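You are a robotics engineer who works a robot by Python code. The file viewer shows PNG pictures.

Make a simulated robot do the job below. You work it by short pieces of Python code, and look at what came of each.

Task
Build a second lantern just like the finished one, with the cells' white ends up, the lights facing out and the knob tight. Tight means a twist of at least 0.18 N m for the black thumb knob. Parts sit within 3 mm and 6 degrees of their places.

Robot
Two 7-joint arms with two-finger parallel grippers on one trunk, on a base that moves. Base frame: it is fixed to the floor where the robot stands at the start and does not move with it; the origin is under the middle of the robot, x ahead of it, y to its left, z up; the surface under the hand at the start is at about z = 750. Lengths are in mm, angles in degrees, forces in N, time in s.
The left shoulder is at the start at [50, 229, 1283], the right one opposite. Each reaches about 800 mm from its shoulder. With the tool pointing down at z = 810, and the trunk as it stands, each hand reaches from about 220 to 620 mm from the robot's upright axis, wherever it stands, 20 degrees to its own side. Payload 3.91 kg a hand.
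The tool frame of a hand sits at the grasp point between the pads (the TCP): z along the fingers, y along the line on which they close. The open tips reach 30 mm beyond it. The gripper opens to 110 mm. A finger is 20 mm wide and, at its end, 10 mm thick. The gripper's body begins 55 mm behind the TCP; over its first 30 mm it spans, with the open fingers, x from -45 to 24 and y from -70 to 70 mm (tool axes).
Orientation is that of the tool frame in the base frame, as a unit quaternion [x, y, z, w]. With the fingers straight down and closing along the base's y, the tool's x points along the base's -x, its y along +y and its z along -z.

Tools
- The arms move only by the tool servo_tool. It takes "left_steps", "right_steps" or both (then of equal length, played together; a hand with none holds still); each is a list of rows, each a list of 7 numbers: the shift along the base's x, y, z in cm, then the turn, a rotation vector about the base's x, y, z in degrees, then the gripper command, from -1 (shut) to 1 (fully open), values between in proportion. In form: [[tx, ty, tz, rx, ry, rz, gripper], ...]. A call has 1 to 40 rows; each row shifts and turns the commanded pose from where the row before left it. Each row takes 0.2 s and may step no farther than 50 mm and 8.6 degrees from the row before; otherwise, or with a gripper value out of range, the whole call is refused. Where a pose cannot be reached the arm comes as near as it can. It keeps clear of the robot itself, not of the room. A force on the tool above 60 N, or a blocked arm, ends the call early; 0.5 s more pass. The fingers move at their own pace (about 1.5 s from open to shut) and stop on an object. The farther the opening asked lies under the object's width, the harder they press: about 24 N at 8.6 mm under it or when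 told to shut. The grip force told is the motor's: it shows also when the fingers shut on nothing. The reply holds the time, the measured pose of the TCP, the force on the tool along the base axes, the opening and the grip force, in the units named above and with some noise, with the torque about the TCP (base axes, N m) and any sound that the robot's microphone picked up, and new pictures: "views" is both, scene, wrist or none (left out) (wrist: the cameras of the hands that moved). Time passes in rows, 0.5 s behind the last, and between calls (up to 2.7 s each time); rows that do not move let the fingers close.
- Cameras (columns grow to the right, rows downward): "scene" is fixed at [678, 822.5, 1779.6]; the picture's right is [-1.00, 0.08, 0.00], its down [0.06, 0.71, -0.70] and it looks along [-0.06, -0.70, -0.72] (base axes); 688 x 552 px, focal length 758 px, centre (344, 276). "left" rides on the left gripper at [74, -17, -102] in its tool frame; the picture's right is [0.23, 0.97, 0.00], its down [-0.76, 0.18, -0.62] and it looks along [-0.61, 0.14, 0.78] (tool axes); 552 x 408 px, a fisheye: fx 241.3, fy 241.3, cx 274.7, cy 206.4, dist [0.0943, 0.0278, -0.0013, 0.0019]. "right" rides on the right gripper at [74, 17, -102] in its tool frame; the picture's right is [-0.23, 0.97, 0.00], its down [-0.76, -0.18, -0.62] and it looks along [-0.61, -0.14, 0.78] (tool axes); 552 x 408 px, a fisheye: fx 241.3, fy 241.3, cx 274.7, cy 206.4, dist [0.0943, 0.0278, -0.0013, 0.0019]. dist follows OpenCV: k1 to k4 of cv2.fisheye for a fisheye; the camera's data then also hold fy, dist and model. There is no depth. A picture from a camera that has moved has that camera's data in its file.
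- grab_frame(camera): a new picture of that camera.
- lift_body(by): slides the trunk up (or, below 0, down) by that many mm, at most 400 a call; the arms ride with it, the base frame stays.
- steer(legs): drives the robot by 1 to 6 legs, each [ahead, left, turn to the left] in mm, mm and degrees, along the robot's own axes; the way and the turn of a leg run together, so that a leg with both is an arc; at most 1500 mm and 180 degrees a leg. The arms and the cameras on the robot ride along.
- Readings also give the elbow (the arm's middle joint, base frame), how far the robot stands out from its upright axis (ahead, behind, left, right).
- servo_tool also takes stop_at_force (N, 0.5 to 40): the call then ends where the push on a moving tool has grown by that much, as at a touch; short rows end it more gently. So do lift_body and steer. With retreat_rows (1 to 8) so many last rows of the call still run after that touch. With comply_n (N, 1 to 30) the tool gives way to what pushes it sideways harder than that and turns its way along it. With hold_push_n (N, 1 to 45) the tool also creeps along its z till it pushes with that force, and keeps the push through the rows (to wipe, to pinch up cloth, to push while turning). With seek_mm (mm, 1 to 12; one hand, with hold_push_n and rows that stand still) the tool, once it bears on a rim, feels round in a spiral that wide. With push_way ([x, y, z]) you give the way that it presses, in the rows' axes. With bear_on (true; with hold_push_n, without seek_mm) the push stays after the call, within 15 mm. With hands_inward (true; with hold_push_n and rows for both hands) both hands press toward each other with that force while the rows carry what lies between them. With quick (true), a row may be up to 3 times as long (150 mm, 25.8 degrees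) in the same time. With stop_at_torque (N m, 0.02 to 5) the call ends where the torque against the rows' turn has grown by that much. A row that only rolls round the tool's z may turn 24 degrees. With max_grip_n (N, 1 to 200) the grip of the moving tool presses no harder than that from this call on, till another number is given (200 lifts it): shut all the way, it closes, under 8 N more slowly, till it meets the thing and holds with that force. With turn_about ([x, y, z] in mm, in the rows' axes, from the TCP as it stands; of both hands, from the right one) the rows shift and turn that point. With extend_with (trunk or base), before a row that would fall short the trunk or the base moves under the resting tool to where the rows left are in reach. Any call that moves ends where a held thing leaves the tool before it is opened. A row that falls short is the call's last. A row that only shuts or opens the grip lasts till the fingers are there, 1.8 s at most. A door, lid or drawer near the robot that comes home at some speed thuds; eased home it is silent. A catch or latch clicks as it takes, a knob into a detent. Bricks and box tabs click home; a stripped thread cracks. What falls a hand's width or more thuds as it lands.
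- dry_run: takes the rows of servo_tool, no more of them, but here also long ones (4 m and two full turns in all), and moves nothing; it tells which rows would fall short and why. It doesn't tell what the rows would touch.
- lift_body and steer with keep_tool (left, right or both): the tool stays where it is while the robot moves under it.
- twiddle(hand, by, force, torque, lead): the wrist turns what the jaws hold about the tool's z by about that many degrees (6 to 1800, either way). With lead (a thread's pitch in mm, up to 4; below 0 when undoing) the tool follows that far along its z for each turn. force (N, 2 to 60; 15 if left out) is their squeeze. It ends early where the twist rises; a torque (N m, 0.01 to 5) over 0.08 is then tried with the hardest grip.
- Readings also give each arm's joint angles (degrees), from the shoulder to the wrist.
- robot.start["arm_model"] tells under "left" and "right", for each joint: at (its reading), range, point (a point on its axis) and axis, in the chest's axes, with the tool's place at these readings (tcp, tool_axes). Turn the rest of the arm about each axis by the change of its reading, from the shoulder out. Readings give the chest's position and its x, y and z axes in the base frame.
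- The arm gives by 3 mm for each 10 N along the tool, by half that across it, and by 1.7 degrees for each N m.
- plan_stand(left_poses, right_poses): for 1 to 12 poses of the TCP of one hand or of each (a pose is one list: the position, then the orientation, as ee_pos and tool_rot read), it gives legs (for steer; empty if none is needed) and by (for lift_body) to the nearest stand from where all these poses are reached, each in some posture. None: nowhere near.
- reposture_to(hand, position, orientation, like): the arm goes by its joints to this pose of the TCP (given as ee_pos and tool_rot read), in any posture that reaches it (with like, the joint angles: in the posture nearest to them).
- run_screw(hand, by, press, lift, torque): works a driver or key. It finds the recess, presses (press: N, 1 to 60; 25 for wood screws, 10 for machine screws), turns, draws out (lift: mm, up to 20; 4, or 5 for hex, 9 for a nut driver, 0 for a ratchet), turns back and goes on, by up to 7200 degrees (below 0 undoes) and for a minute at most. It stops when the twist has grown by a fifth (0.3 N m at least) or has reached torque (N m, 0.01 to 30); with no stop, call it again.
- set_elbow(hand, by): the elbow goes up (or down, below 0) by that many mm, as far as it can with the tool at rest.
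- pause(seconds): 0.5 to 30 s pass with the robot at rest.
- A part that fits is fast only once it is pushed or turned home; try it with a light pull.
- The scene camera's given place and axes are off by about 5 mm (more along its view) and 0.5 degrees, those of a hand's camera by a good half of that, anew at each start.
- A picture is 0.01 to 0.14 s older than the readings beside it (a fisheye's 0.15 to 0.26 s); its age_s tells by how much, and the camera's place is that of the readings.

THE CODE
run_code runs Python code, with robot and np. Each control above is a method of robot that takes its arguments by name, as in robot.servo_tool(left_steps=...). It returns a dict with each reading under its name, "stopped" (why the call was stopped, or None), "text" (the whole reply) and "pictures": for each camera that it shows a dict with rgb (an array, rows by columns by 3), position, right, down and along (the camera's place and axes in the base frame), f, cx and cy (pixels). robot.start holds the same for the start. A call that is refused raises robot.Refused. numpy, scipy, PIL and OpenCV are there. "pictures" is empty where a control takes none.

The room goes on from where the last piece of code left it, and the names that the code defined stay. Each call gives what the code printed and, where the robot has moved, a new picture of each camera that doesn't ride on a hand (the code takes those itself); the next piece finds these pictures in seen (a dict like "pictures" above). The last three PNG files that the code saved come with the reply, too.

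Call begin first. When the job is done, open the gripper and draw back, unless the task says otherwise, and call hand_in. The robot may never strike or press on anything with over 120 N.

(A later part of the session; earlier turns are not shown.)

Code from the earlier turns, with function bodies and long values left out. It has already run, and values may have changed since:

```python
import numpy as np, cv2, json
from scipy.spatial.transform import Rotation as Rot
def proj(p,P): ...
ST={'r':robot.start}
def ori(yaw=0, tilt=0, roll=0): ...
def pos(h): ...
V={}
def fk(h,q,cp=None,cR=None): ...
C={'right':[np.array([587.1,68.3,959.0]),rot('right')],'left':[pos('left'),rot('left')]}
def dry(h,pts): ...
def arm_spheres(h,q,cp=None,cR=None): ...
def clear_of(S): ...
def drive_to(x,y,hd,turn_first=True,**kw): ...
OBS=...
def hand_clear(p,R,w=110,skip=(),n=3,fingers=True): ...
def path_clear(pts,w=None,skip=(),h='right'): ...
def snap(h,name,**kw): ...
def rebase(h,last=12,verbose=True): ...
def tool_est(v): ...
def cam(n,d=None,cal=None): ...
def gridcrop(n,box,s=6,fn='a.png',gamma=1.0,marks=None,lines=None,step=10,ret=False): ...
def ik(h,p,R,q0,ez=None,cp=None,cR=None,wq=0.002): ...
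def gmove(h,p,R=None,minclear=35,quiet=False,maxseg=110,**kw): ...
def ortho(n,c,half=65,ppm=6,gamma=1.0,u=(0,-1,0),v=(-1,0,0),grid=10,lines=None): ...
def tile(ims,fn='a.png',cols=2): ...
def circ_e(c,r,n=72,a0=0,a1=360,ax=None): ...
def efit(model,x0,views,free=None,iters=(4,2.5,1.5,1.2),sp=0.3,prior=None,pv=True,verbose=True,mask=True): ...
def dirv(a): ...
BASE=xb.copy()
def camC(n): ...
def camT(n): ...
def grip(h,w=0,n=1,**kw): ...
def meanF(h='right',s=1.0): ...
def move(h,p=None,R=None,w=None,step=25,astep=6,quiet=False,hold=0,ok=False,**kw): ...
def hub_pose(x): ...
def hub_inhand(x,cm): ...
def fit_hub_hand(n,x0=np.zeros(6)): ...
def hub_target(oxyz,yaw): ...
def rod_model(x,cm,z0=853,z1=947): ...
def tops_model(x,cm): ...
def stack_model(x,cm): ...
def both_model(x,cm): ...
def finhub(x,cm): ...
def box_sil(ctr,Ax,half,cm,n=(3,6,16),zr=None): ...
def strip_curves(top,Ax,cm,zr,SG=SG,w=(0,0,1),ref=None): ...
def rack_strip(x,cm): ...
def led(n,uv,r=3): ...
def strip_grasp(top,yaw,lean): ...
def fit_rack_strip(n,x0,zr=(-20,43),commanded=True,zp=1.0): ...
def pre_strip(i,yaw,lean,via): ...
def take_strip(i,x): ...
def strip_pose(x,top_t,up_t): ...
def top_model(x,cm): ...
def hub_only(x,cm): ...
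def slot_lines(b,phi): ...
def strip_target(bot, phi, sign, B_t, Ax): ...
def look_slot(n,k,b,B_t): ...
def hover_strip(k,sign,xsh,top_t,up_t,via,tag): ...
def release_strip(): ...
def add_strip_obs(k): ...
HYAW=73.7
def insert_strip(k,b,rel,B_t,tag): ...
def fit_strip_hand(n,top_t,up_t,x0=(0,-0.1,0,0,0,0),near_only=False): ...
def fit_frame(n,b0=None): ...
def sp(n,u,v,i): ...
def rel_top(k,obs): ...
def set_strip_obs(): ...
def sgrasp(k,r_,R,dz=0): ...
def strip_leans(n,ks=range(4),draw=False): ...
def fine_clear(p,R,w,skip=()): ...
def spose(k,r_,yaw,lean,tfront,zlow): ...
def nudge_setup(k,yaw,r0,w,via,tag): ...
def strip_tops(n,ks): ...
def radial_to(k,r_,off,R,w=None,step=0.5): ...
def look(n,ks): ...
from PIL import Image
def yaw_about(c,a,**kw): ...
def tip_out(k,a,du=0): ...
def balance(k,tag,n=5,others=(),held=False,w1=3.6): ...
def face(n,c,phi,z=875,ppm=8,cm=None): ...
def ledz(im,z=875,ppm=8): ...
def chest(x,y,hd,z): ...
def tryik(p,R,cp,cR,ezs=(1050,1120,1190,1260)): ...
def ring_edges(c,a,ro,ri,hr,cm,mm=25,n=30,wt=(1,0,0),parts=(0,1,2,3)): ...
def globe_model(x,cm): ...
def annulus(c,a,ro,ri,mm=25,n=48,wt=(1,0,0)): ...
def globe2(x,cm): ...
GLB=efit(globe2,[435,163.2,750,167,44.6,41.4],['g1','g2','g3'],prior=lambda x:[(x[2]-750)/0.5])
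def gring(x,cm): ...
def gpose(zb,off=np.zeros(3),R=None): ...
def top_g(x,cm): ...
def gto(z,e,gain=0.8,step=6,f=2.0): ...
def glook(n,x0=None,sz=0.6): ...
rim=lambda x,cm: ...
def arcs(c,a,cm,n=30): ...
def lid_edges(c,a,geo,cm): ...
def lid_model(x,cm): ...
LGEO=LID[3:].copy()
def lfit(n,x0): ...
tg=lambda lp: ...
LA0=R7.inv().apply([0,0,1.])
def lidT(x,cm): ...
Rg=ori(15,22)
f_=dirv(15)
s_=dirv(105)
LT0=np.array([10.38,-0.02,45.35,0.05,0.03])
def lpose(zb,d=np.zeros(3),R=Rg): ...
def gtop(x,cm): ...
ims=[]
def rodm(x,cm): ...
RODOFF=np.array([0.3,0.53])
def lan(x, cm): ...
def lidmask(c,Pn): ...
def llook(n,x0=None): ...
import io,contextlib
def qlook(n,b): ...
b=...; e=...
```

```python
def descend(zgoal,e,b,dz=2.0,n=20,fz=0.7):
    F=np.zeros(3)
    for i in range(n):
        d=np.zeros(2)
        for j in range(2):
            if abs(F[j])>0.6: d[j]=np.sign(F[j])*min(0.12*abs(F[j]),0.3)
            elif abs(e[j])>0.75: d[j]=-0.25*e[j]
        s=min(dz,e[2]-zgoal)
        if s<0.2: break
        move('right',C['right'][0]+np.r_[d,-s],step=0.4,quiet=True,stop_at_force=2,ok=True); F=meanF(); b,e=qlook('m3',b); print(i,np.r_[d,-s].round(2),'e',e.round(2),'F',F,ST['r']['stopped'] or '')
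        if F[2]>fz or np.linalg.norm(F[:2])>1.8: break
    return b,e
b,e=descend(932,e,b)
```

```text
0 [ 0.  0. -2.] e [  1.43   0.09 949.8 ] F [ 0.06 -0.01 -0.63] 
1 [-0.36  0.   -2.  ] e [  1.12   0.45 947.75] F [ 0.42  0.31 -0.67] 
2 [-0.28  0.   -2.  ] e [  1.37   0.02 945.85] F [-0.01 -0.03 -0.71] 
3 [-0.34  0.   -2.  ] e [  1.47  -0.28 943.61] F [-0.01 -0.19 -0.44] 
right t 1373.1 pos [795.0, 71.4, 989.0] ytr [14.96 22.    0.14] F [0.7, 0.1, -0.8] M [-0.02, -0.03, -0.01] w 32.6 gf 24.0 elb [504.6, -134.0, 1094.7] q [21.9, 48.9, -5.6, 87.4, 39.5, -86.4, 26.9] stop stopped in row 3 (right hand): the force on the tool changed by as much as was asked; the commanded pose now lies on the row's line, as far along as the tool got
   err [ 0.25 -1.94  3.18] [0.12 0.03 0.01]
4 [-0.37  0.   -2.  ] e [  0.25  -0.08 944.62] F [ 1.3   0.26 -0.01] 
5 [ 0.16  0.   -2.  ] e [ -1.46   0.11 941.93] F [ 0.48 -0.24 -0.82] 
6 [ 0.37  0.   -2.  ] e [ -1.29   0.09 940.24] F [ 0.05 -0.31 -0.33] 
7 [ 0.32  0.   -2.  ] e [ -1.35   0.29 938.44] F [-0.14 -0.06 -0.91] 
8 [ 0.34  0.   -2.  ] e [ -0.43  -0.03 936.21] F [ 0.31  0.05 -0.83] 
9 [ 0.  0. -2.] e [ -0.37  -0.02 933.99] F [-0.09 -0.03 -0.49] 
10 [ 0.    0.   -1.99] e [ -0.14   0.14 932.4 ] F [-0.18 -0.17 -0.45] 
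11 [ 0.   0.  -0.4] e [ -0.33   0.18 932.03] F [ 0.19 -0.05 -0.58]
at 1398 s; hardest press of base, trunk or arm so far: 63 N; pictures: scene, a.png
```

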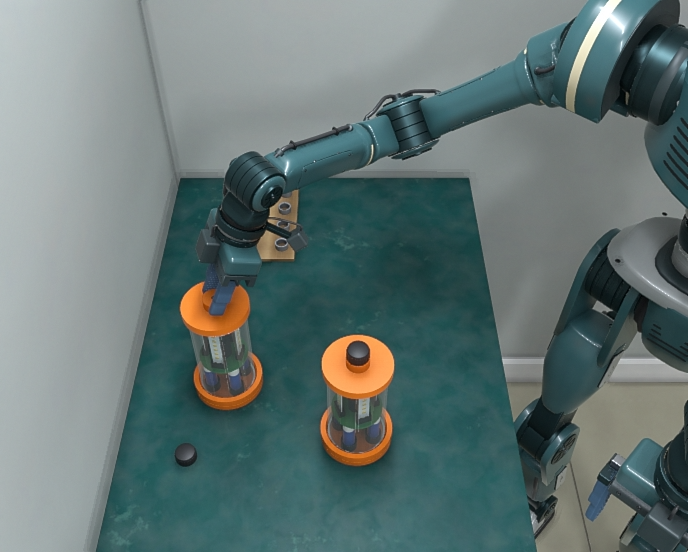

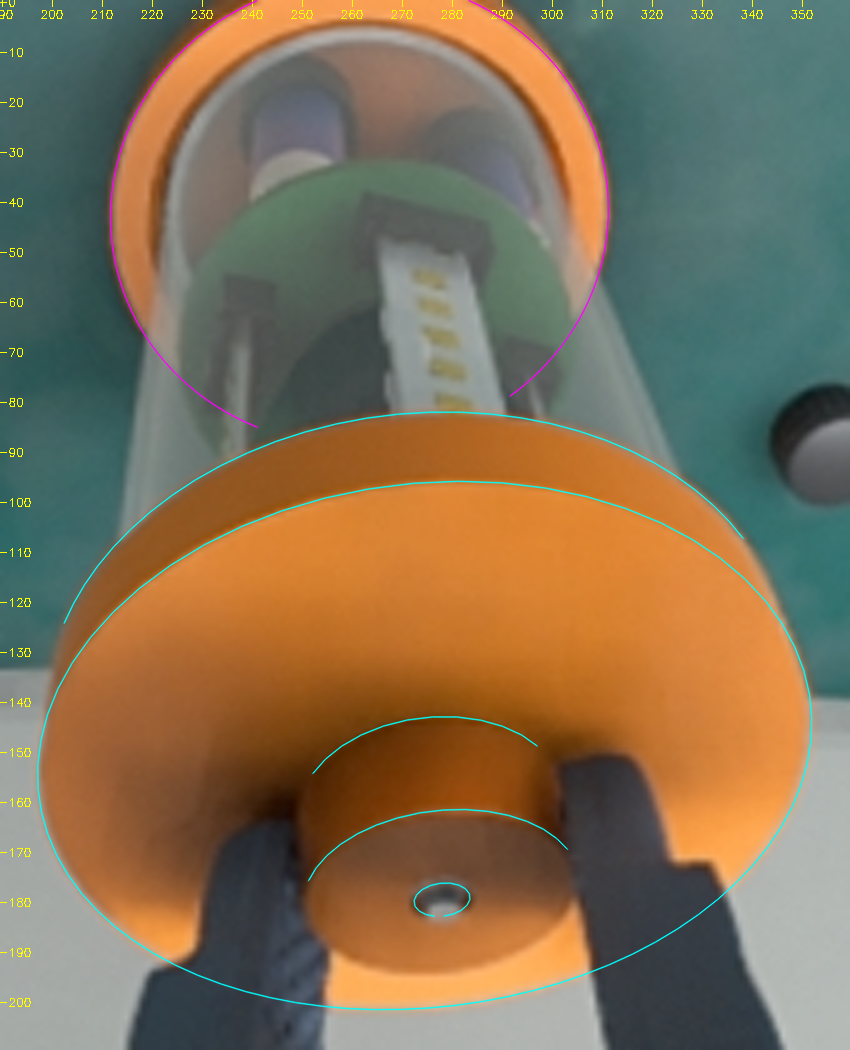

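```python
z=e[2]; F=np.zeros(3)
for i in range(16):
    d=np.where(np.abs(F[:2])>0.6,np.clip(0.1*F[:2],-0.25,0.25),0); s=1.2 if z>925.5 else 0.5
    move('right',C['right'][0]+np.r_[d,-s],step=0.3,quiet=True); z-=s; F=meanF(); print(round(z,1),F)
    if F[2]>0.2 or np.linalg.norm(F[:2])>1.8: break
b,e=llook('m4',b)
```

```text
930.8 [-0.04 -0.1  -0.58]
929.6 [-0.19 -0.1  -0.76]
928.4 [-0.1  -0.06 -0.72]
927.2 [-0.06 -0.01 -0.52]
926.0 [-0.13  0.1  -0.37]
924.8 [-0.04  0.11 -0.4 ]
924.3 [ 0.12  0.15 -0.79]
923.8 [-0.09 -0.17 -0.76]
923.3 [ 0.03  0.07 -0.76]
922.8 [-0.07 -0.01 -0.54]
922.3 [-0.27 -0.02 -0.85]
921.8 [ 0.21 -0.14 -0.81]
921.3 [-0.03  0.04 -0.65]
920.8 [-0.03 -0.09 -0.77]
920.3 [ 0.28 -0.05 -0.62]
919.8 [ 0.1   0.02 -0.67]
fit [803.11  74.73  -1.35  -0.    -0.  ] sd [0.45 0.43 0.65 0.4  0.4 ] n 49 mad 0.44 D 
m4 lid bottom rel. rod [  0.41   0.54 919.78] slip [-0.03  0.03 -0.04  0.11 -0.07] tilt [0.12 0.21] [91, 0, 0]
at 1430 s; hardest press of base, trunk or arm so far: 63 N; pictures: scene, a.png
```

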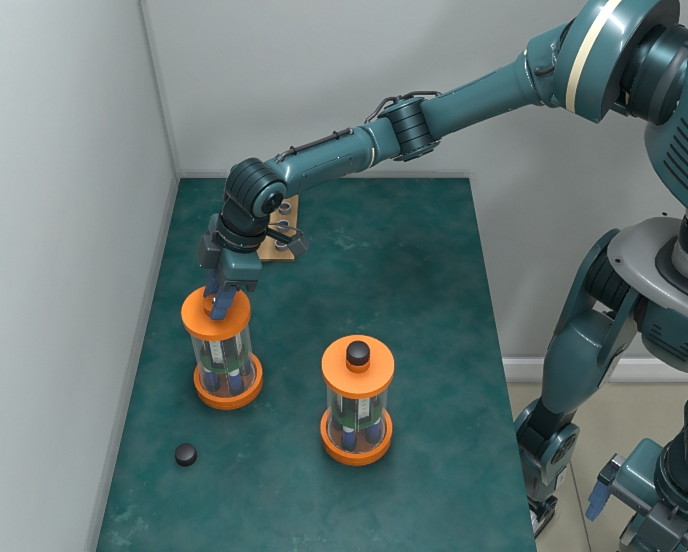

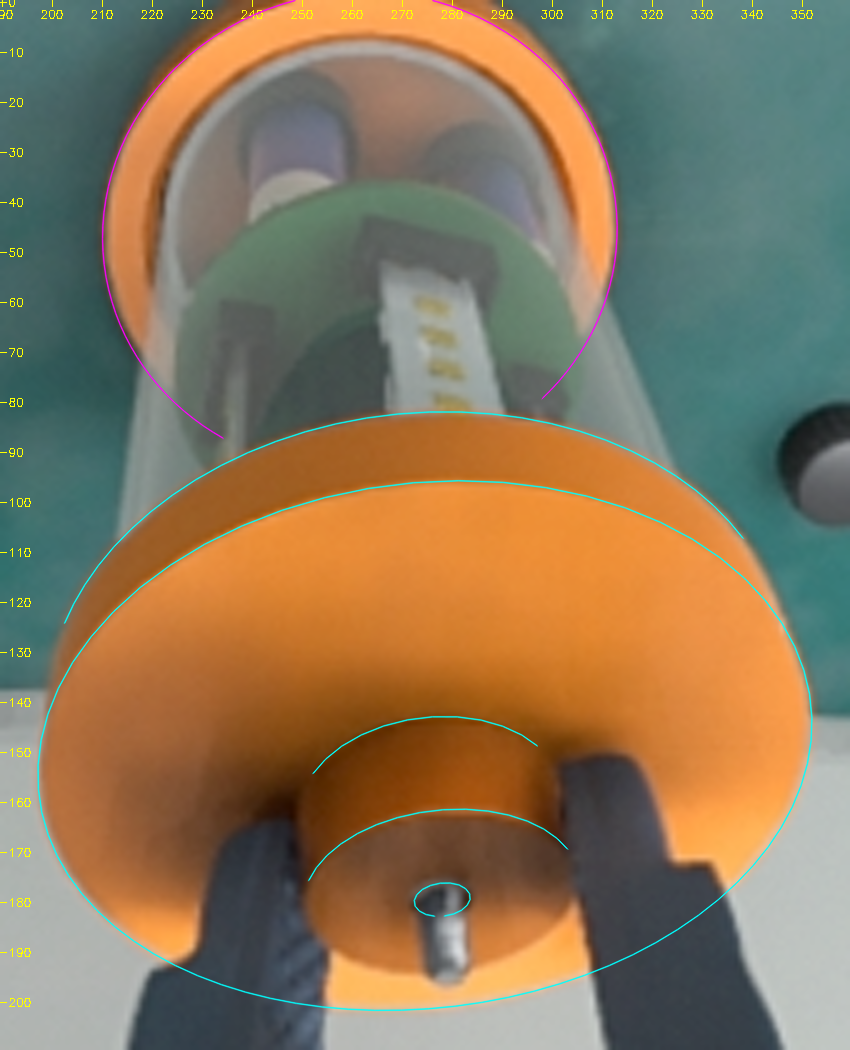

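```python
for i in range(8):
    d=np.where(np.abs(F[:2])>0.6,np.clip(0.1*F[:2],-0.25,0.25),0); s=0.45
    move('right',C['right'][0]+np.r_[d,-s],step=0.25,quiet=True); z-=s; F=meanF(); print(round(z,1),pos('right'),F)
    if F[2]>0.0 or np.linalg.norm(F[:2])>1.8: break
b,e=llook('m5',b)
```

```text
919.4 [796.8  74.  967.5] [ 0.11 -0.05 -0.67]
918.9 [796.8  74.  967.3] [0.28 0.09 2.38]
fit [804.01  74.61  -1.28   0.    -0.  ] sd [0.46 0.44 0.66 0.4  0.4 ] n 45 mad 0.49 D 
m5 lid bottom rel. rod [ -0.4    0.77 918.95] slip [-0.07  0.06 -0.14  0.04 -0.19] tilt [-0.13 -0.03] [91, 0, 0]
at 1435 s; hardest press of base, trunk or arm so far: 63 N; pictures: scene, a.png
```

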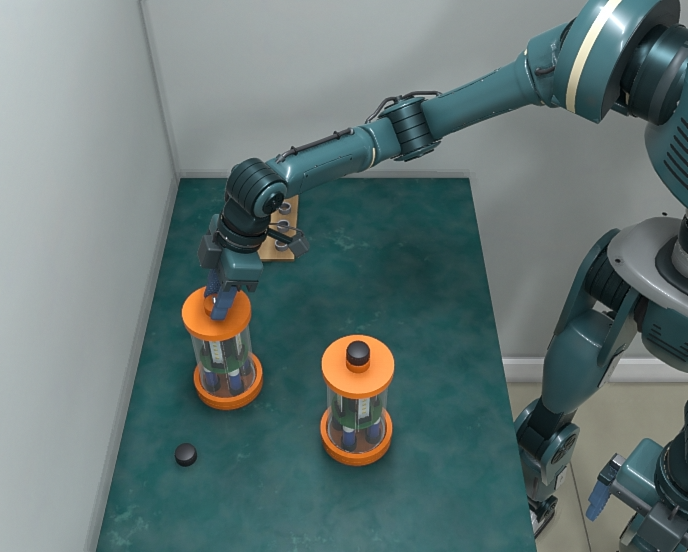

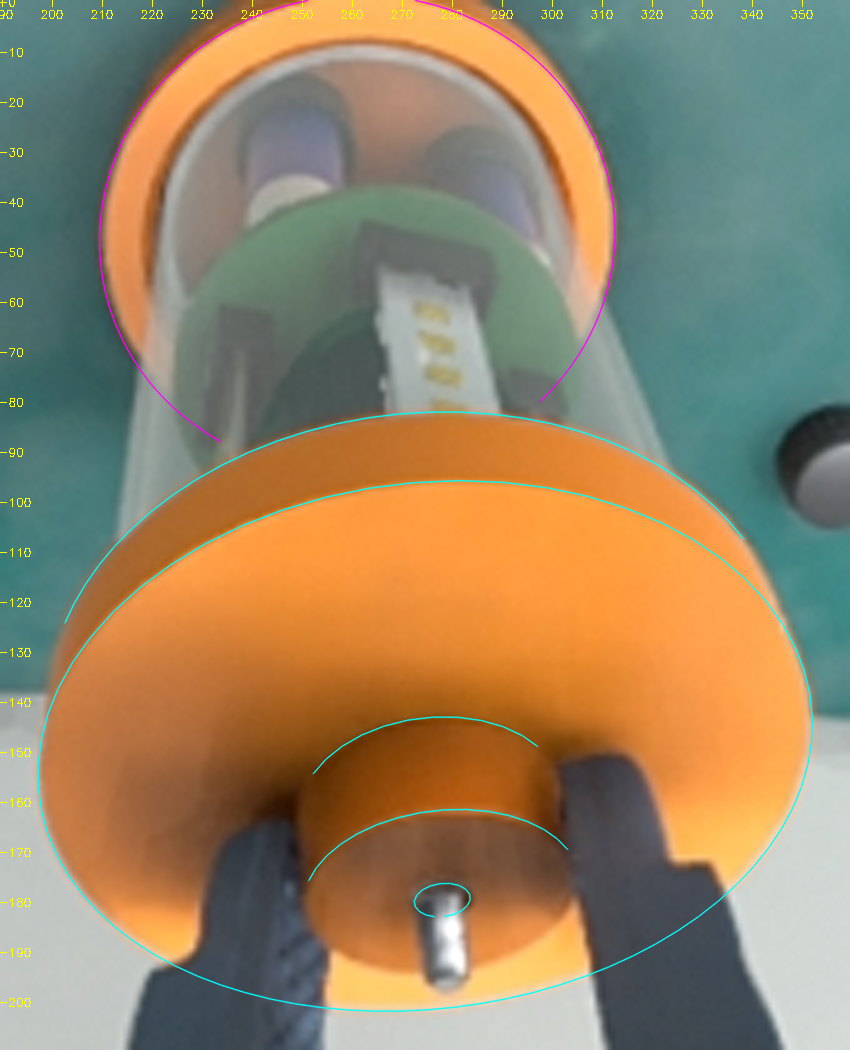

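```python
move('right',C['right'][0]+[0,0,0.25],step=0.15,quiet=True); print(meanF())
grip('right',56); print(meanF()); snap('right','n0')
OBS['lid2']=(BASE[0],BASE[1],51,935); OBS['boss2']=(BASE[0],BASE[1],17.5,950)
move('right',C['right'][0]+[0,0,30],step=4,quiet=True,stop_at_force=2); snap('right','n1')
move('right',C['right'][0]+[0,0,25]-10*f_,step=8,quiet=True); snap('right','n2',save='b.png')
ims=[]
for n in['n0','n1','n2']:
    c=camC(n); lp=efit(lambda x,cm:lid_edges(x[:3],[0,0,1],LGEO,cm)[:4],[*BASE[:2],921],[c],pv=False)
    ims.append(ortho(c,lp+[0,0,35],(12,14),20,u=-s_,v=(0,0,-1),grid=5))
tile(ims,'a.png',3)
```

```text
right t 1435.6 pos [795.5, 73.0, 968.3] ytr [14.96 21.89  0.15] F [-0.2, 0.7, 1.6] M [0.05, -0.01, -0.01] w 32.8 gf 24.0 elb [498.5, -131.9, 1088.2] q [20.9, 47.7, -6.2, 85.2, 38.5, -83.4, 26.3] stop None
   err [-1.   -0.34  4.6 ] [0.11 0.14 0.02]
Traceback (most recent call last):
  File "code173", line 1, in <module>
    move('right',C['right'][0]+[0,0,0.25],step=0.15,quiet=True); print(meanF())
    ~~~~^^^^^^^^^^^^^^^^^^^^^^^^^^^^^^^^^^^^^^^^^^^^^^^^^^^^^^^
  File "code46", line 23, in move
    if bad and not r['stopped'] and not ok: raise Stop('fell short')
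                                            ^^^^^^^^^^^^^^^^^^^^^^^^
Stop: fell short
at 1436 s; hardest press of base, trunk or arm so far: 63 N; pictures: scene
```

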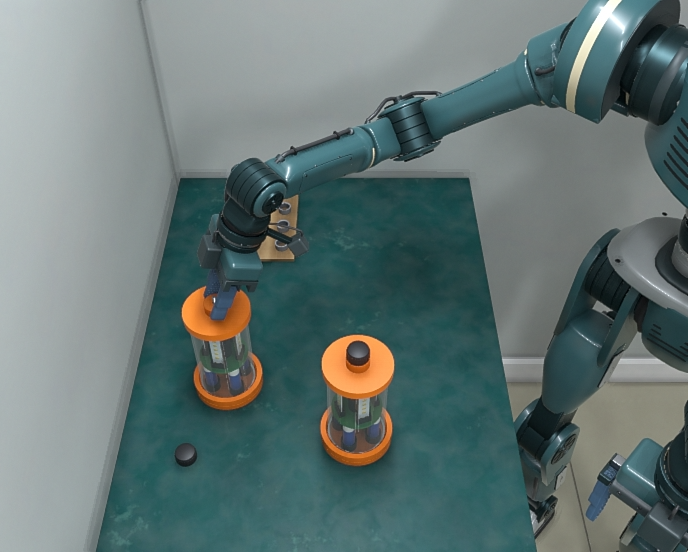

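```python
rebase('right',last=10); print(meanF())
grip('right',56); print(meanF()); snap('right','n0')
OBS['lid2']=(BASE[0],BASE[1],51,935); OBS['boss2']=(BASE[0],BASE[1],17.5,950)
move('right',C['right'][0]+[0,0,30],step=4,quiet=True,stop_at_force=2); snap('right','n1')
move('right',C['right'][0]+[0,0,25]-10*f_,step=8,quiet=True); snap('right','n2',save='b.png')
ims=[]
for n in['n0','n1','n2']:
    c=camC(n); lp=efit(lambda x,cm:lid_edges(x[:3],[0,0,1],LGEO,cm)[:4],[*BASE[:2],921],[c],pv=False)
    ims.append(ortho(c,lp+[0,0,35],(12,14),20,u=-s_,v=(0,0,-1),grid=5))
tile(ims,'a.png',3)
```

```text
rebase [ 0.76  0.78  3.47 -0.02  0.01  0.01] sd [0.97 0.41 0.55 0.07 0.1  0.07] 10
[-0.23 -0.23  0.3 ]
right t 1437.8 pos [796.7, 73.4, 967.3] ytr [15.11 22.1  -0.02] F [0.6, 0.2, 0.4] M [0.02, 0.01, -0.01] w 55.6 gf 0.1 elb [498.5, -131.9, 1088.2] q [20.9, 47.7, -6.2, 85.1, 38.4, -83.3, 26.3] stop None
[-0.01  0.1   0.14]
fit [804.38  76.08 922.28] sd [0.14 0.1  0.19] n 72 mad 0.11 D 
fit [805.29  75.35 921.81] sd [0.12 0.07 0.18] n 106 mad 0.10 D 
fit [804.67  76.61 921.79] sd [0.14 0.08 0.21] n 118 mad 0.10 D
at 1444 s; hardest press of base, trunk or arm so far: 63 N; pictures: scene, n2.png, a.png
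```

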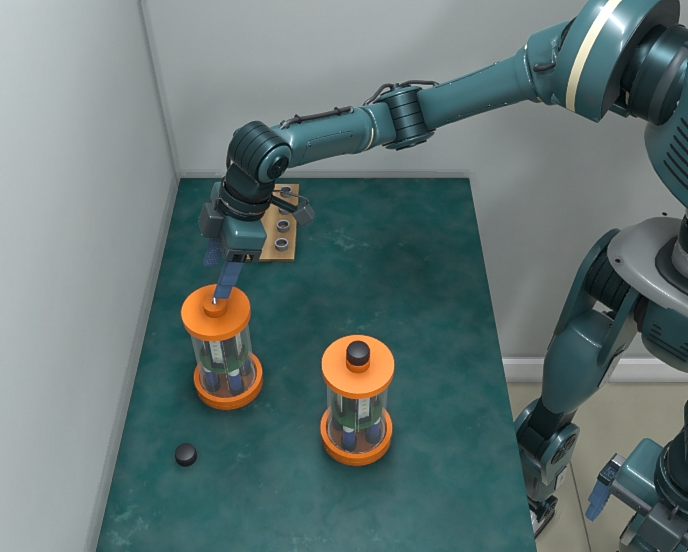

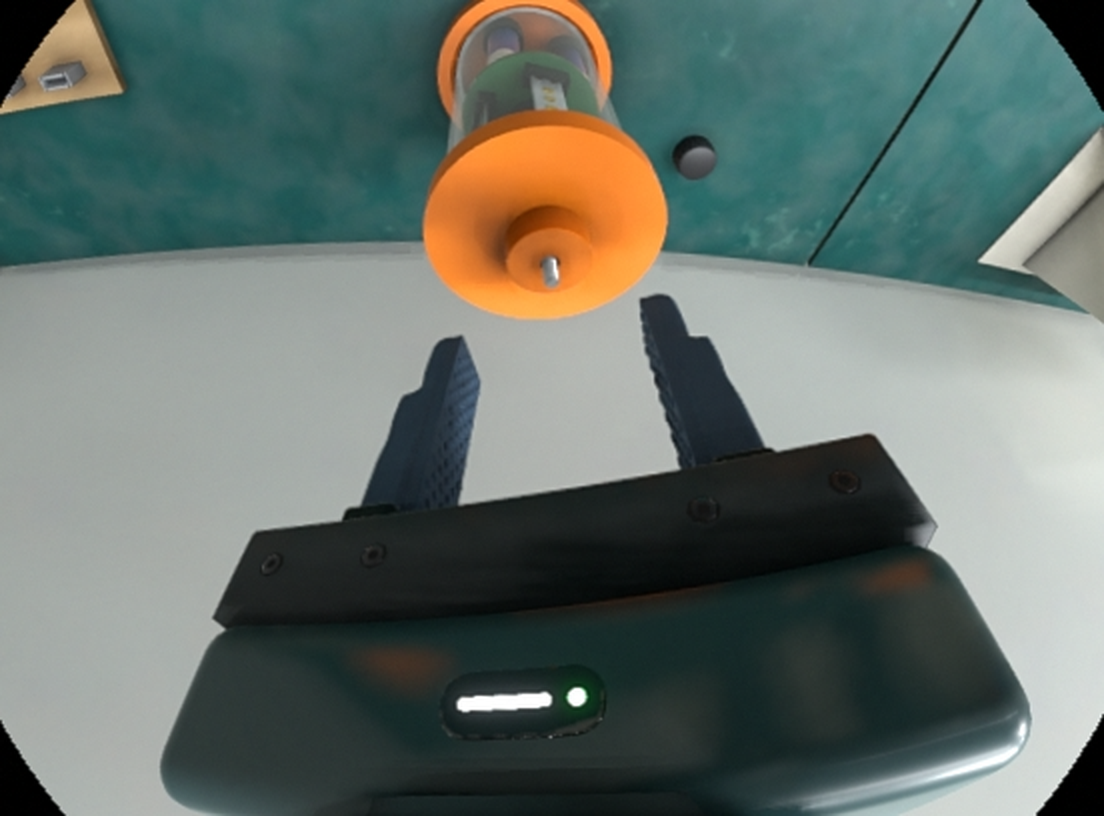

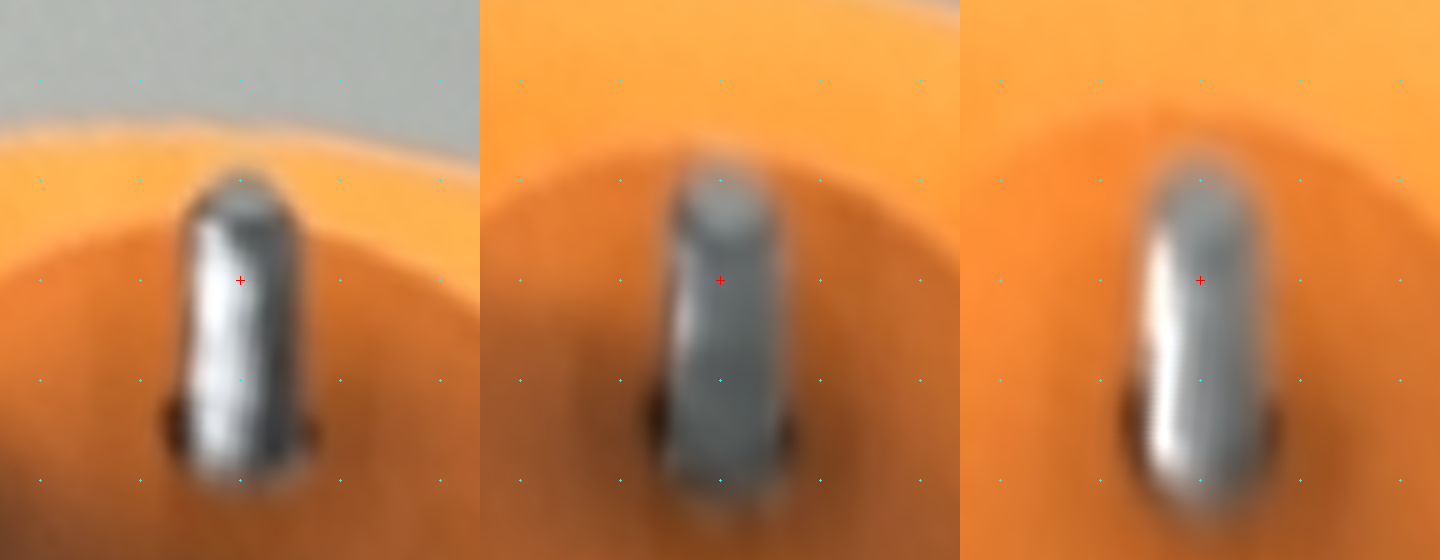

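```python
def eval_stand(x,y,hd,zc,p,R,ezs):
    cp,cR=chest(x-2,y,hd,zc)
    for ez in ezs:
        q,e=ik('right',np.array(p,float),R,[20,50,-20,60,40,-70,40],ez,cp,cR); pt=fk('right',q,cp,cR)[2]
        old=ST['r']; r2=dict(old); r2['chest position']=cp; r2['chest axes']=cR.T; ST['r']=r2
        try: o=clear_of(arm_spheres('right',q))
        finally: ST['r']=old
        print((x,y,hd,zc),'ez',ez,q.round(),'e %.1f'%e,pt[3].round(),[(k,int(v)) for k,v in sorted(o.items(),key=lambda t:t[1])[:3]])
pk=[865,208,782]
for yaw in(-25,0,-115): print(yaw,hand_clear(np.array(pk),ori(yaw,0),56,skip=('table','knob')))
for st in[(95,330,42,1100),(150,330,30,1130),(160,400,30,1160),(150,150,90,1250),(150,100,90,1200),(130,200,70,1200)]:
    eval_stand(*st,pk,ori(-10,0),(st[3]-60,st[3]-10))
print(robot.plan_stand(right_poses=[[*pk,*ori(-10,0).as_quat().tolist()]])['text'])
```

```text
-25 [('lid2', 24.9), ('globe', 30.9), ('back', 36.0)]
0 [('lid2', 20.1), ('globe', 26.1), ('hubon', 34.0)]
-115 [('back', 27.8), ('lid2', 42.9), ('globe', 48.9)]
(95, 330, 42, 1100) ez 1040 [ 70.  57. -80.  36.  90. -77.  30.] e 0.0 [ 584.  125. 1040.] [('finknob', 22), ('lid2', 33), ('fin', 37)]
(95, 330, 42, 1100) ez 1090 [  91.   52. -140.   36.  133.  -64.   25.] e 0.0 [ 594.  150. 1090.] [('lid2', 45), ('finknob', 53), ('globe', 53)]
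(150, 330, 30, 1130) ez 1070 [ 76.  45. -97.  44.  95. -71.  39.] e 0.0 [ 607.   89. 1070.] [('lid2', 32), ('globe', 40), ('boss2', 48)]
(150, 330, 30, 1130) ez 1120 [  91.   39. -141.   44.  132.  -58.   33.] e 0.0 [ 618.  121. 1120.] [('lid2', 45), ('globe', 53), ('back', 56)]
(160, 400, 30, 1160) ez 1100 [  74.   52. -105.   46.  103.  -64.   32.] e 0.0 [ 606.  124. 1100.] [('lid2', 42), ('globe', 50), ('back', 56)]
(160, 400, 30, 1160) ez 1150 [  89.   45. -146.   46.  136.  -53.   25.] e 0.0 [ 622.  157. 1141.] [('lid2', 49), ('back', 56), ('globe', 57)]
(150, 150, 90, 1250) ez 1190 [-63.  72.  10.  55. 121. -42.  39.] e 0.0 [ 676.  124. 1190.] [('lid2', 51), ('back', 56), ('globe', 59)]
(150, 150, 90, 1250) ez 1240 [-53.  85. -28.  56. 163. -33.  20.] e 0.1 [ 689.  182. 1214.] [('lid2', 53), ('back', 56), ('globe', 61)]
(150, 100, 90, 1200) ez 1140 [-65.  66.  35.  64.  95. -57.  53.] e 0.0 [ 668.   51. 1136.] [('lid2', 39), ('globe', 47), ('rod', 50)]
(150, 100, 90, 1200) ez 1190 [-65.  66.  35.  64.  95. -57.  53.] e 0.1 [ 668.   51. 1136.] [('lid2', 39), ('globe', 47), ('rod', 50)]
(130, 200, 70, 1200) ez 1140 [ -6.  81. -29.  58. 102. -55.  47.] e 0.0 [ 654.   75. 1140.] [('lid2', 43), ('globe', 50), ('back', 56)]
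(130, 200, 70, 1200) ez 1190 [  88.   82. -146.   58.  130.  -43.   39.] e 0.0 [ 670.  116. 1181.] [('lid2', 50), ('back', 56), ('globe', 58)]
legs: [[75.0, 0.0, 0.0], [0.0, 0.0, 30.0]]
by: -300.0
at 1444 s; hardest press of base, trunk or arm so far: 63 N; pictures: scene
```

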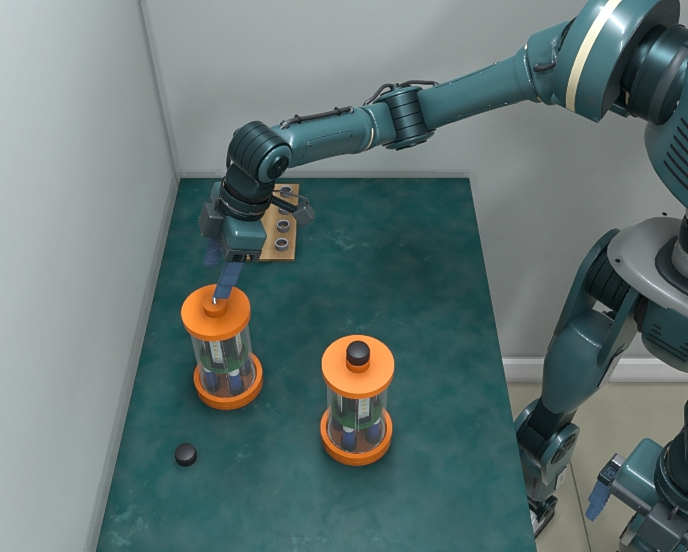

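```python
for st in[(155,350,30,1150),(155,350,30,1175),(155,420,30,1150)]:
    eval_stand(*st,pk,ori(-15,0),(1050,1080,1110))
eval_stand(155,350,30,1150,[865,208,1010],ori(-15,0),(1080,1130,1180))
for yaw in (-90,0,90,170): eval_stand(155,350,30,1275,[804,75,990],ori(yaw,0),(1130,1180))
print(ST['r']['stands out'])
```

```text
(155, 350, 30, 1150) ez 1050 [ 62.  46. -71.  45.  78. -76.  42.] e 0.0 [ 597.   96. 1050.] [('lid2', 30), ('globe', 38), ('finknob', 45)]
(155, 350, 30, 1150) ez 1080 [ 72.  47. -95.  45.  95. -69.  42.] e 0.0 [ 607.   98. 1080.] [('lid2', 35), ('globe', 43), ('boss2', 52)]
(155, 350, 30, 1150) ez 1110 [  83.   45. -121.   45.  114.  -61.   40.] e 0.0 [ 616.  112. 1110.] [('lid2', 42), ('globe', 50), ('back', 56)]
(155, 350, 30, 1175) ez 1050 [ 56.  42. -58.  39.  68. -76.  38.] e 0.0 [ 591.  111. 1050.] [('lid2', 33), ('finknob', 36), ('globe', 40)]
(155, 350, 30, 1175) ez 1080 [ 66.  44. -85.  39.  88. -69.  40.] e 0.0 [ 602.  109. 1080.] [('lid2', 37), ('globe', 45), ('boss2', 55)]
(155, 350, 30, 1175) ez 1110 [  76.   43. -114.   39.  110.  -61.   38.] e 0.0 [ 613.  120. 1110.] [('lid2', 43), ('globe', 51), ('back', 56)]
(155, 420, 30, 1150) ez 1050 [ 58.  53. -65.  44.  78. -76.  34.] e 0.0 [ 585.  131. 1050.] [('finknob', 27), ('lid2', 36), ('fin', 44)]
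(155, 420, 30, 1150) ez 1080 [ 69.  54. -92.  44.  95. -69.  35.] e 0.0 [ 595.  132. 1080.] [('lid2', 41), ('globe', 48), ('finknob', 49)]
(155, 420, 30, 1150) ez 1110 [  81.   52. -120.   44.  114.  -61.   33.] e 0.0 [ 605.  145. 1110.] [('lid2', 46), ('globe', 54), ('back', 56)]
(155, 350, 30, 1150) ez 1080 [  70.   46.  -35.   58.   54. -114.   42.] e 0.0 [ 608.   97. 1089.] [('back', 56), ('finknob', 84), ('fin', 99)]
(155, 350, 30, 1150) ez 1130 [  82.   53.  -63.   58.   74. -105.   46.] e 0.0 [ 606.   72. 1130.] [('back', 56), ('finknob', 131), ('fin', 146)]
(155, 350, 30, 1150) ez 1180 [100.  55. -97.  58.  94. -94.  48.] e 0.0 [ 602.   63. 1180.] [('back', 56), ('finknob', 172), ('fin', 188)]
(155, 350, 30, 1275) ez 1130 [  24.   58.   -4.   75.   55. -102.  109.] e 0.0 [ 519.   -7. 1130.] [('back', 107), ('rod', 164), ('boss2', 176)]
(155, 350, 30, 1275) ez 1180 [ 30.  69. -25.  75.  71. -91. 115.] e 0.0 [ 523.  -33. 1180.] [('back', 107), ('rod', 167), ('boss2', 181)]
(155, 350, 30, 1275) ez 1130 [  24.   58.   -4.   75.   55. -102.   19.] e 0.0 [ 519.   -7. 1130.] [('back', 107), ('rod', 164), ('boss2', 176)]
(155, 350, 30, 1275) ez 1180 [ 30.  69. -25.  75.  71. -91.  25.] e 0.0 [ 523.  -33. 1180.] [('back', 107), ('rod', 167), ('boss2', 181)]
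(155, 350, 30, 1275) ez 1130 [  24.   58.   -4.   75.   55. -102.  -71.] e 0.0 [ 519.   -7. 1130.] [('back', 107), ('rod', 164), ('boss2', 176)]
(155, 350, 30, 1275) ez 1180 [ 30.  69. -25.  75.  71. -91. -65.] e 0.0 [ 523.  -33. 1180.] [('back', 107), ('rod', 167), ('boss2', 181)]
(155, 350, 30, 1275) ez 1130 [  60.    7.   71.   75.  -55. -102.  147.] e 0.0 [ 575.  263. 1130.] [('back', 107), ('finknob', 115), ('fin', 138)]
(155, 350, 30, 1275) ez 1180 [ 72.   4.  85.  75. -71. -91. 142.] e 0.0 [ 589.  286. 1180.] [('back', 107), ('finknob', 165), ('rod', 168)]
[528.0, 295.0, 453.0, 547.0]
at 1444 s; hardest press of base, trunk or arm so far: 63 N; pictures: none, as the robot has not moved
```

```python
Rv=ori(28,45); pv_=np.array([700,15,985.])
print(path_clear([([745,45,1030],Rg),(pv_,Rv)]),dry('right',[([745,45,1030],Rg),(pv_,Rv)]))
gmove('right',[745,45,1030],Rg,maxseg=50); gmove('right',pv_,Rv,maxseg=40); snap('right','o0',settle=0.8,save='b.png')
def strips_ov(n,ppm=5):
    c=cam(n); b=efit(lambda x,cm:rim(x,cm)+lid_edges([x[0],x[1],x[2]+921.7],[0,0,1],LGEO,cm)[:2],[*BASE[:2],0],[c],pv=False); L=[]
    for k in range(4):
        u=dirv(HYAW+90*k); v=dirv(HYAW+90*k+90)
        for s in(1,-1): L.append(proj(c,np.array([np.r_[b[:2],z+b[2]]+27.2*u+8*s*v for z in np.linspace(843,921,9)])))
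    ctr=proj(c,np.r_[b[:2],870]); return gridcrop(n,np.r_[ctr-55,ctr+55],8,gamma=0.8,lines=L,ret=True),gridcrop(n,np.r_[ctr-55,ctr+55],8,gamma=0.8,ret=True)
tile(list(strips_ov('o0')),'a.png',2)
```

```text
[('rod', 41.9), ('lid2', 54.2)] every row is in reach
right t 1445.4 pos [745.5, 42.8, 1030.4] ytr [15.11 22.1  -0.02] F [0.6, -0.7, -0.5] M [-0.02, 0.02, 0.01] w 55.6 gf 0.1 elb [481.6, -179.8, 1103.4] q [9.3, 54.4, 5.8, 103.8, 45.1, -93.3, 32.0] stop None
   err [ 0.5 -2.2  0.4  0.  -0.1  0.1] clr [('side', 189), ('rod', 228), ('back', 230)]
right t 1447.5 pos [698.2, 15.2, 983.5] ytr [27.73 45.31 -0.04] F [0.0, 0.4, 0.3] M [0.0, -0.02, 0.01] w 55.6 gf 0.0 elb [353.2, -234.0, 1067.7] q [-26.6, 41.0, 27.2, 119.2, 36.2, -58.6, 16.6] stop None
   err [-1.8   0.2  -1.5   0.12 -0.28 -0.3 ] clr [('side', 121), ('fin', 210), ('finknob', 220)]
fit [804.75  75.18  -0.18] sd [0.38 0.17 0.19] n 121 mad 0.10 D
at 1448 s; hardest press of base, trunk or arm so far: 63 N; pictures: scene, o0.png, a.png
```

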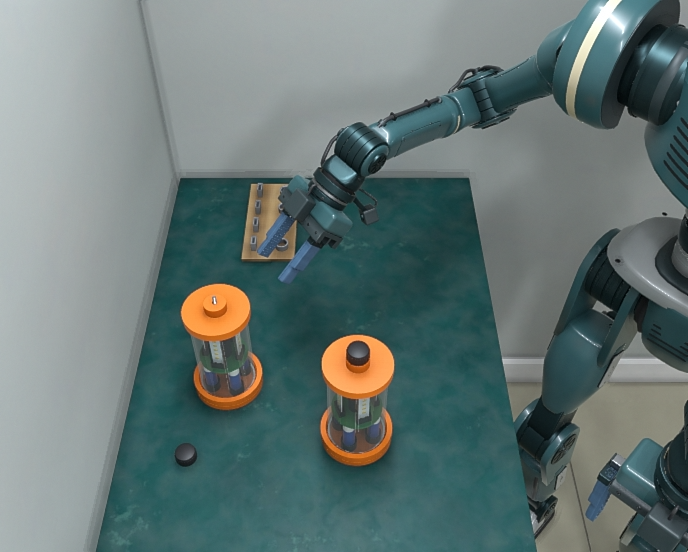

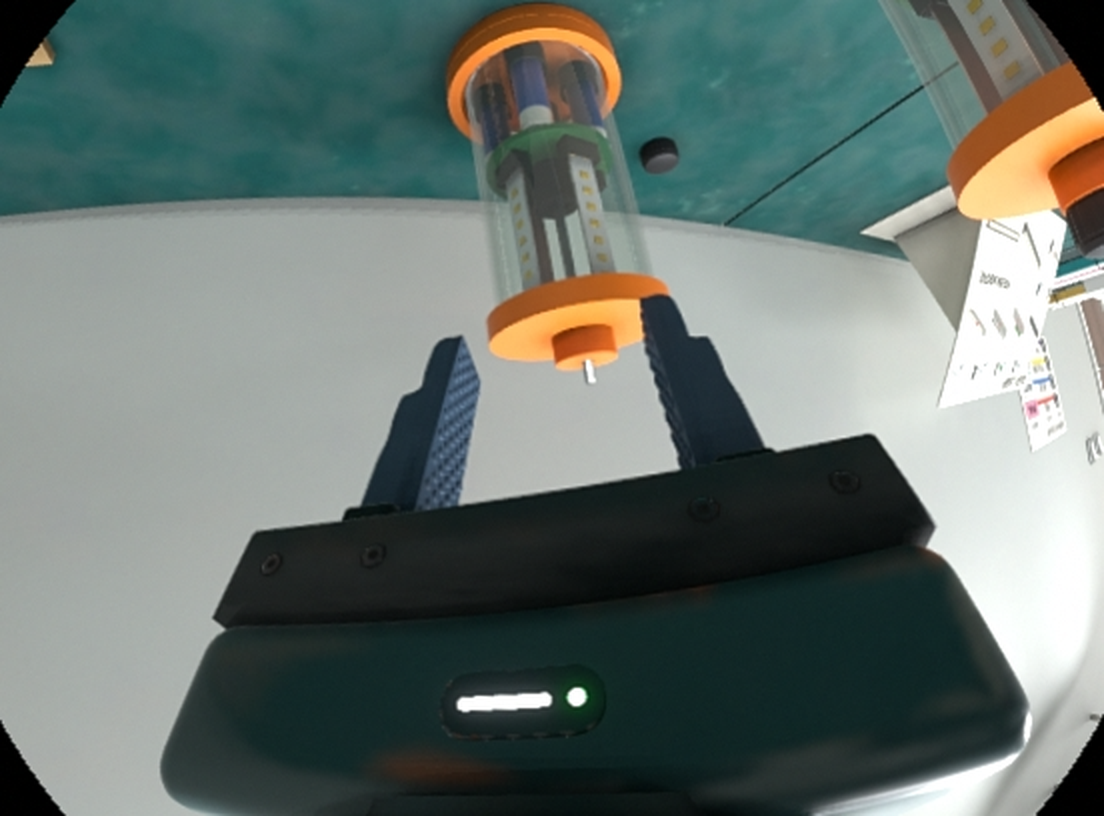

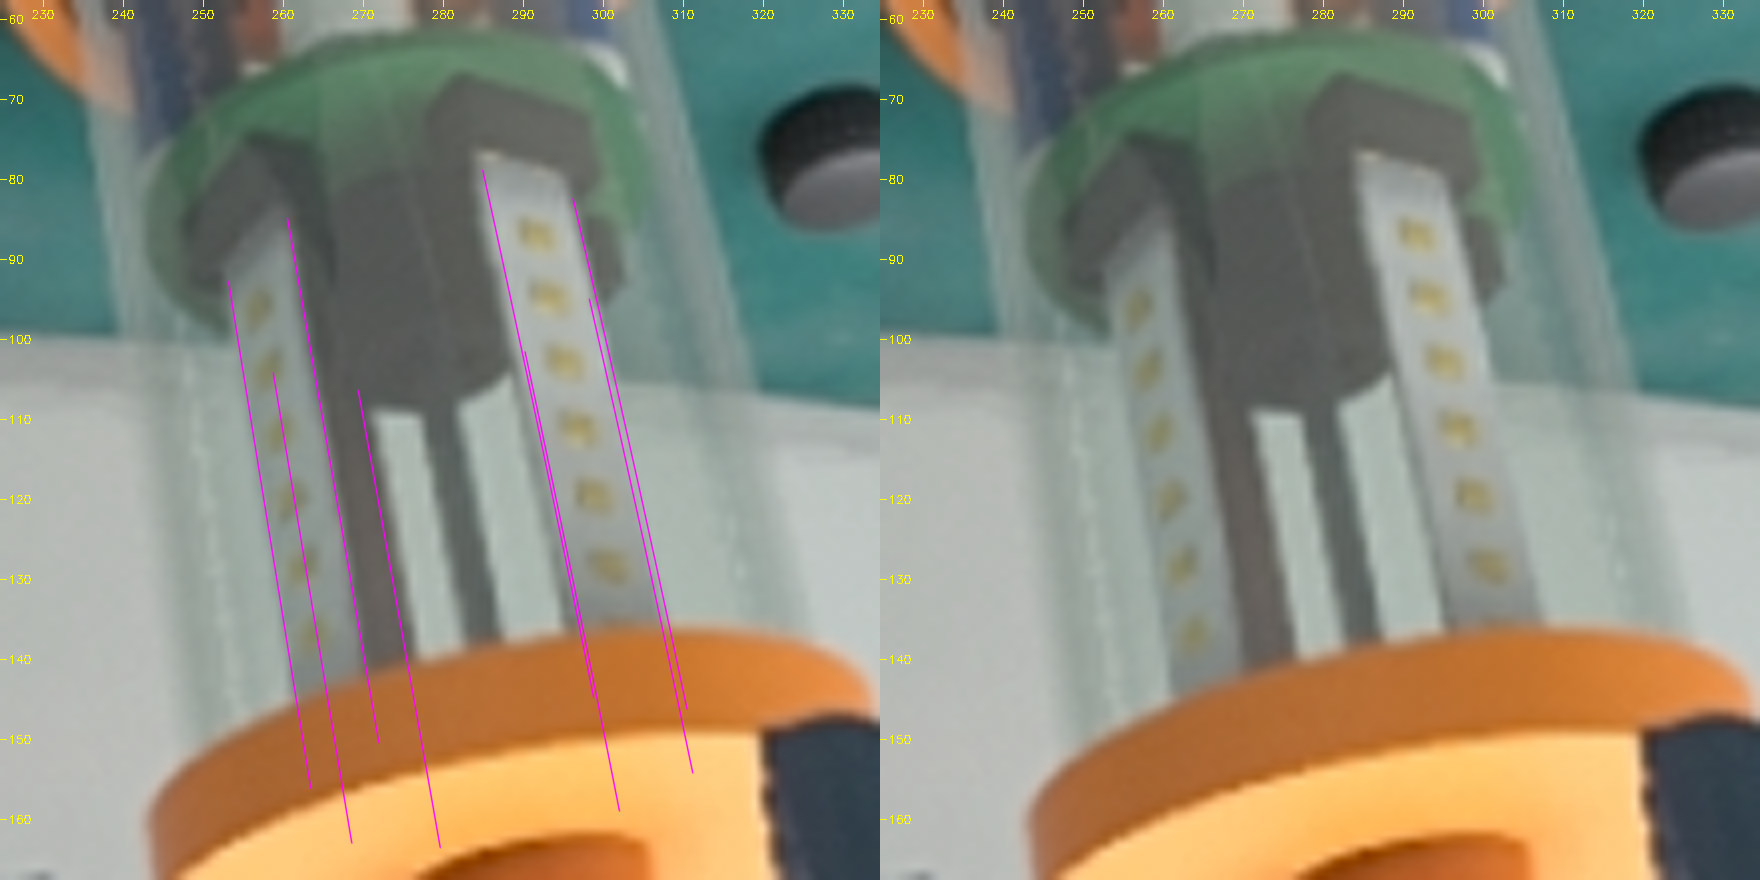

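```python
gmove('right',[725,35,1040],ori(15,25),maxseg=40); gmove('right',[750,50,1065],ori(0,15),maxseg=50)
drive_to(92,370,30,turn_first=False)
drive_to(155,370,30)
snap('right','p0'); pl=robot.grab_frame(camera='left')['pictures']['left']['rgb']
tile([V['p0']['rgb'],pl],'a.png',2); Image.open('a.png').resize((1766,653),Image.LANCZOS).save('a.png')
```

```text
right t 1450.7 pos [724.1, 34.8, 1040.3] ytr [14.74 25.15 -0.11] F [0.0, 0.1, -0.5] M [-0.02, -0.01, 0.0] w 55.6 gf 0.0 elb [463.6, -201.3, 1108.2] q [0.8, 55.6, 12.1, 111.6, 45.1, -92.2, 35.2] stop None
   err [-0.9  -0.2   0.3  -0.06 -0.17 -0.31] clr [('side', 166), ('finknob', 245), ('rod', 249)]
right t 1452.4 pos [749.6, 50.7, 1063.3] ytr [ 0.25 15.29 -0.15] F [0.4, 0.6, 0.3] M [-0.03, 0.0, 0.01] w 55.6 gf 0.2 elb [515.5, -154.8, 1129.9] q [24.4, 56.3, -4.4, 98.5, 47.9, -105.3, 47.2] stop None
   err [-0.4   0.7  -1.7  -0.14 -0.29  0.21] clr [('back', 209), ('side', 216), ('rod', 252)]
[[165.88156501641362, 186.24327206024208, 0.0], [0.0, 0.0, -11.299999999999997]] -> [93.5, 364.1, 30.1] None [91.3, 366.3, 1278.1]
right t 1455.5 pos [726.3, 169.5, 1064.4] ytr [-11.1   14.9   -0.05] F [-0.8, 0.4, -0.2] M [-0.03, -0.02, 0.01] w 55.6 gf 0.0 elb [455.1, 13.9, 1130.5] q [24.6, 56.3, -4.3, 98.0, 48.2, -105.4, 46.8] stop None
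left t 1455.5 pos [424.7, 716.9, 1068.1] ytr [29.77 -0.    0.  ] F [-0.4, 0.1, 0.0] M [0.0, -0.04, 0.01] w 110.1 gf 0.0 elb [165.2, 852.9, 1196.6] q [70.6, 33.4, -68.3, 99.7, -104.5, 102.9, -118.4] stop None
[('finknob', 187), ('fin', 198), ('back', 241)] [('table', 425), ('back', 534), ('fin', 544)]
[[56.21056233274297, -25.640450117671826, 0.0]] -> [121.0, 371.1, 29.9] stopped in leg 1: the robot was blocked (the scanner: something stands in the base's way); the commanded pose is now the measured one [122.1, 369.3, 1278.9]
right t 1458.3 pos [755.9, 173.2, 1063.4] ytr [-11.1   14.78  -0.06] F [0.1, -0.9, -0.6] M [-0.02, -0.04, 0.01] w 55.6 gf 0.0 elb [486.1, 18.5, 1132.4] q [24.6, 56.3, -4.4, 98.0, 48.2, -105.4, 46.8] stop stopped in leg 1: the robot was blocked (the scanner: something stands in the base's way); the commanded pose is now the measured one
left t 1458.3 pos [455.5, 717.1, 1067.5] ytr [29.77 -0.    0.  ] F [-0.4, 0.0, -0.2] M [0.04, -0.02, -0.02] w 110.1 gf 0.1 elb [194.6, 854.5, 1194.4] q [70.6, 33.4, -68.3, 99.8, -104.5, 102.9, -118.4] stop stopped in leg 1: the robot was blocked (the scanner: something stands in the base's way); the commanded pose is now the measured one
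[('finknob', 180), ('fin', 189), ('back', 210)] [('table', 419), ('back', 503), ('fin', 539)]
time_s: 1458.3
left_ee_pos: [455.5, 717.1, 1067.5]
left_tool_rot: [-0.257, 0.967, 0.0, 0.0]
left_ft_force: [-0.4, 0.0, -0.2]
left_moment: [0.04, -0.02, -0.02]
left_grip_width: 110.1
left_grasp_force: 0.1
left_joint angles: [70.6, 33.4, -68.3, 99.8, -104.5, 102.9, -118.4]
left_elbow: [194.6, 854.5, 1194.4]
right_ee_pos: [755.9, 173.2, 1063.4]
right_tool_rot: [0.096, 0.987, -0.013, 0.128]
right_ft_force: [0.1, -0.9, -0.6]
right_moment: [-0.02, -0.04, 0.01]
right_grip_width: 55.6
right_grasp_force: 0.0
right_joint angles: [24.6, 56.3, -4.4, 98.0, 48.2, -105.4, 46.8]
right_elbow: [486.1, 18.5, 1132.4]
trunk travel left (down, up): [-499.0, 4.0]
robot x, y, heading: [121.0, 371.1, 29.9]
stands out: [509.0, 295.0, 453.0, 552.0]
chest position: [122.1, 369.3, 1278.9]
chest axes: [[0.8666, 0.499, 0.0], [-0.499, 0.8666, 0.0], [0.0, 0.0, 1.0]]
hardest press of base, trunk or arm so far: 63 N
stops so far: 5
stopped in leg 1: the robot was blocked (the scanner: something stands in the base's way); the commanded pose is now the measured one
Traceback (most recent call last):
  File "code178", line 3, in <module>
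    drive_to(155,370,30)
    ~~~~~~~~^^^^^^^^^^^^
  File "code15", line 13, in drive_to
    if r['stopped']: print(r['text']); raise Stop(r['stopped'])
                                       ^^^^^^^^^^^^^^^^^^^^^^^^
Stop: stopped in leg 1: the robot was blocked (the scanner: something stands in the base's way); the commanded pose is now the measured one
at 1458 s; hardest press of base, trunk or arm so far: 63 N; pictures: scene
```

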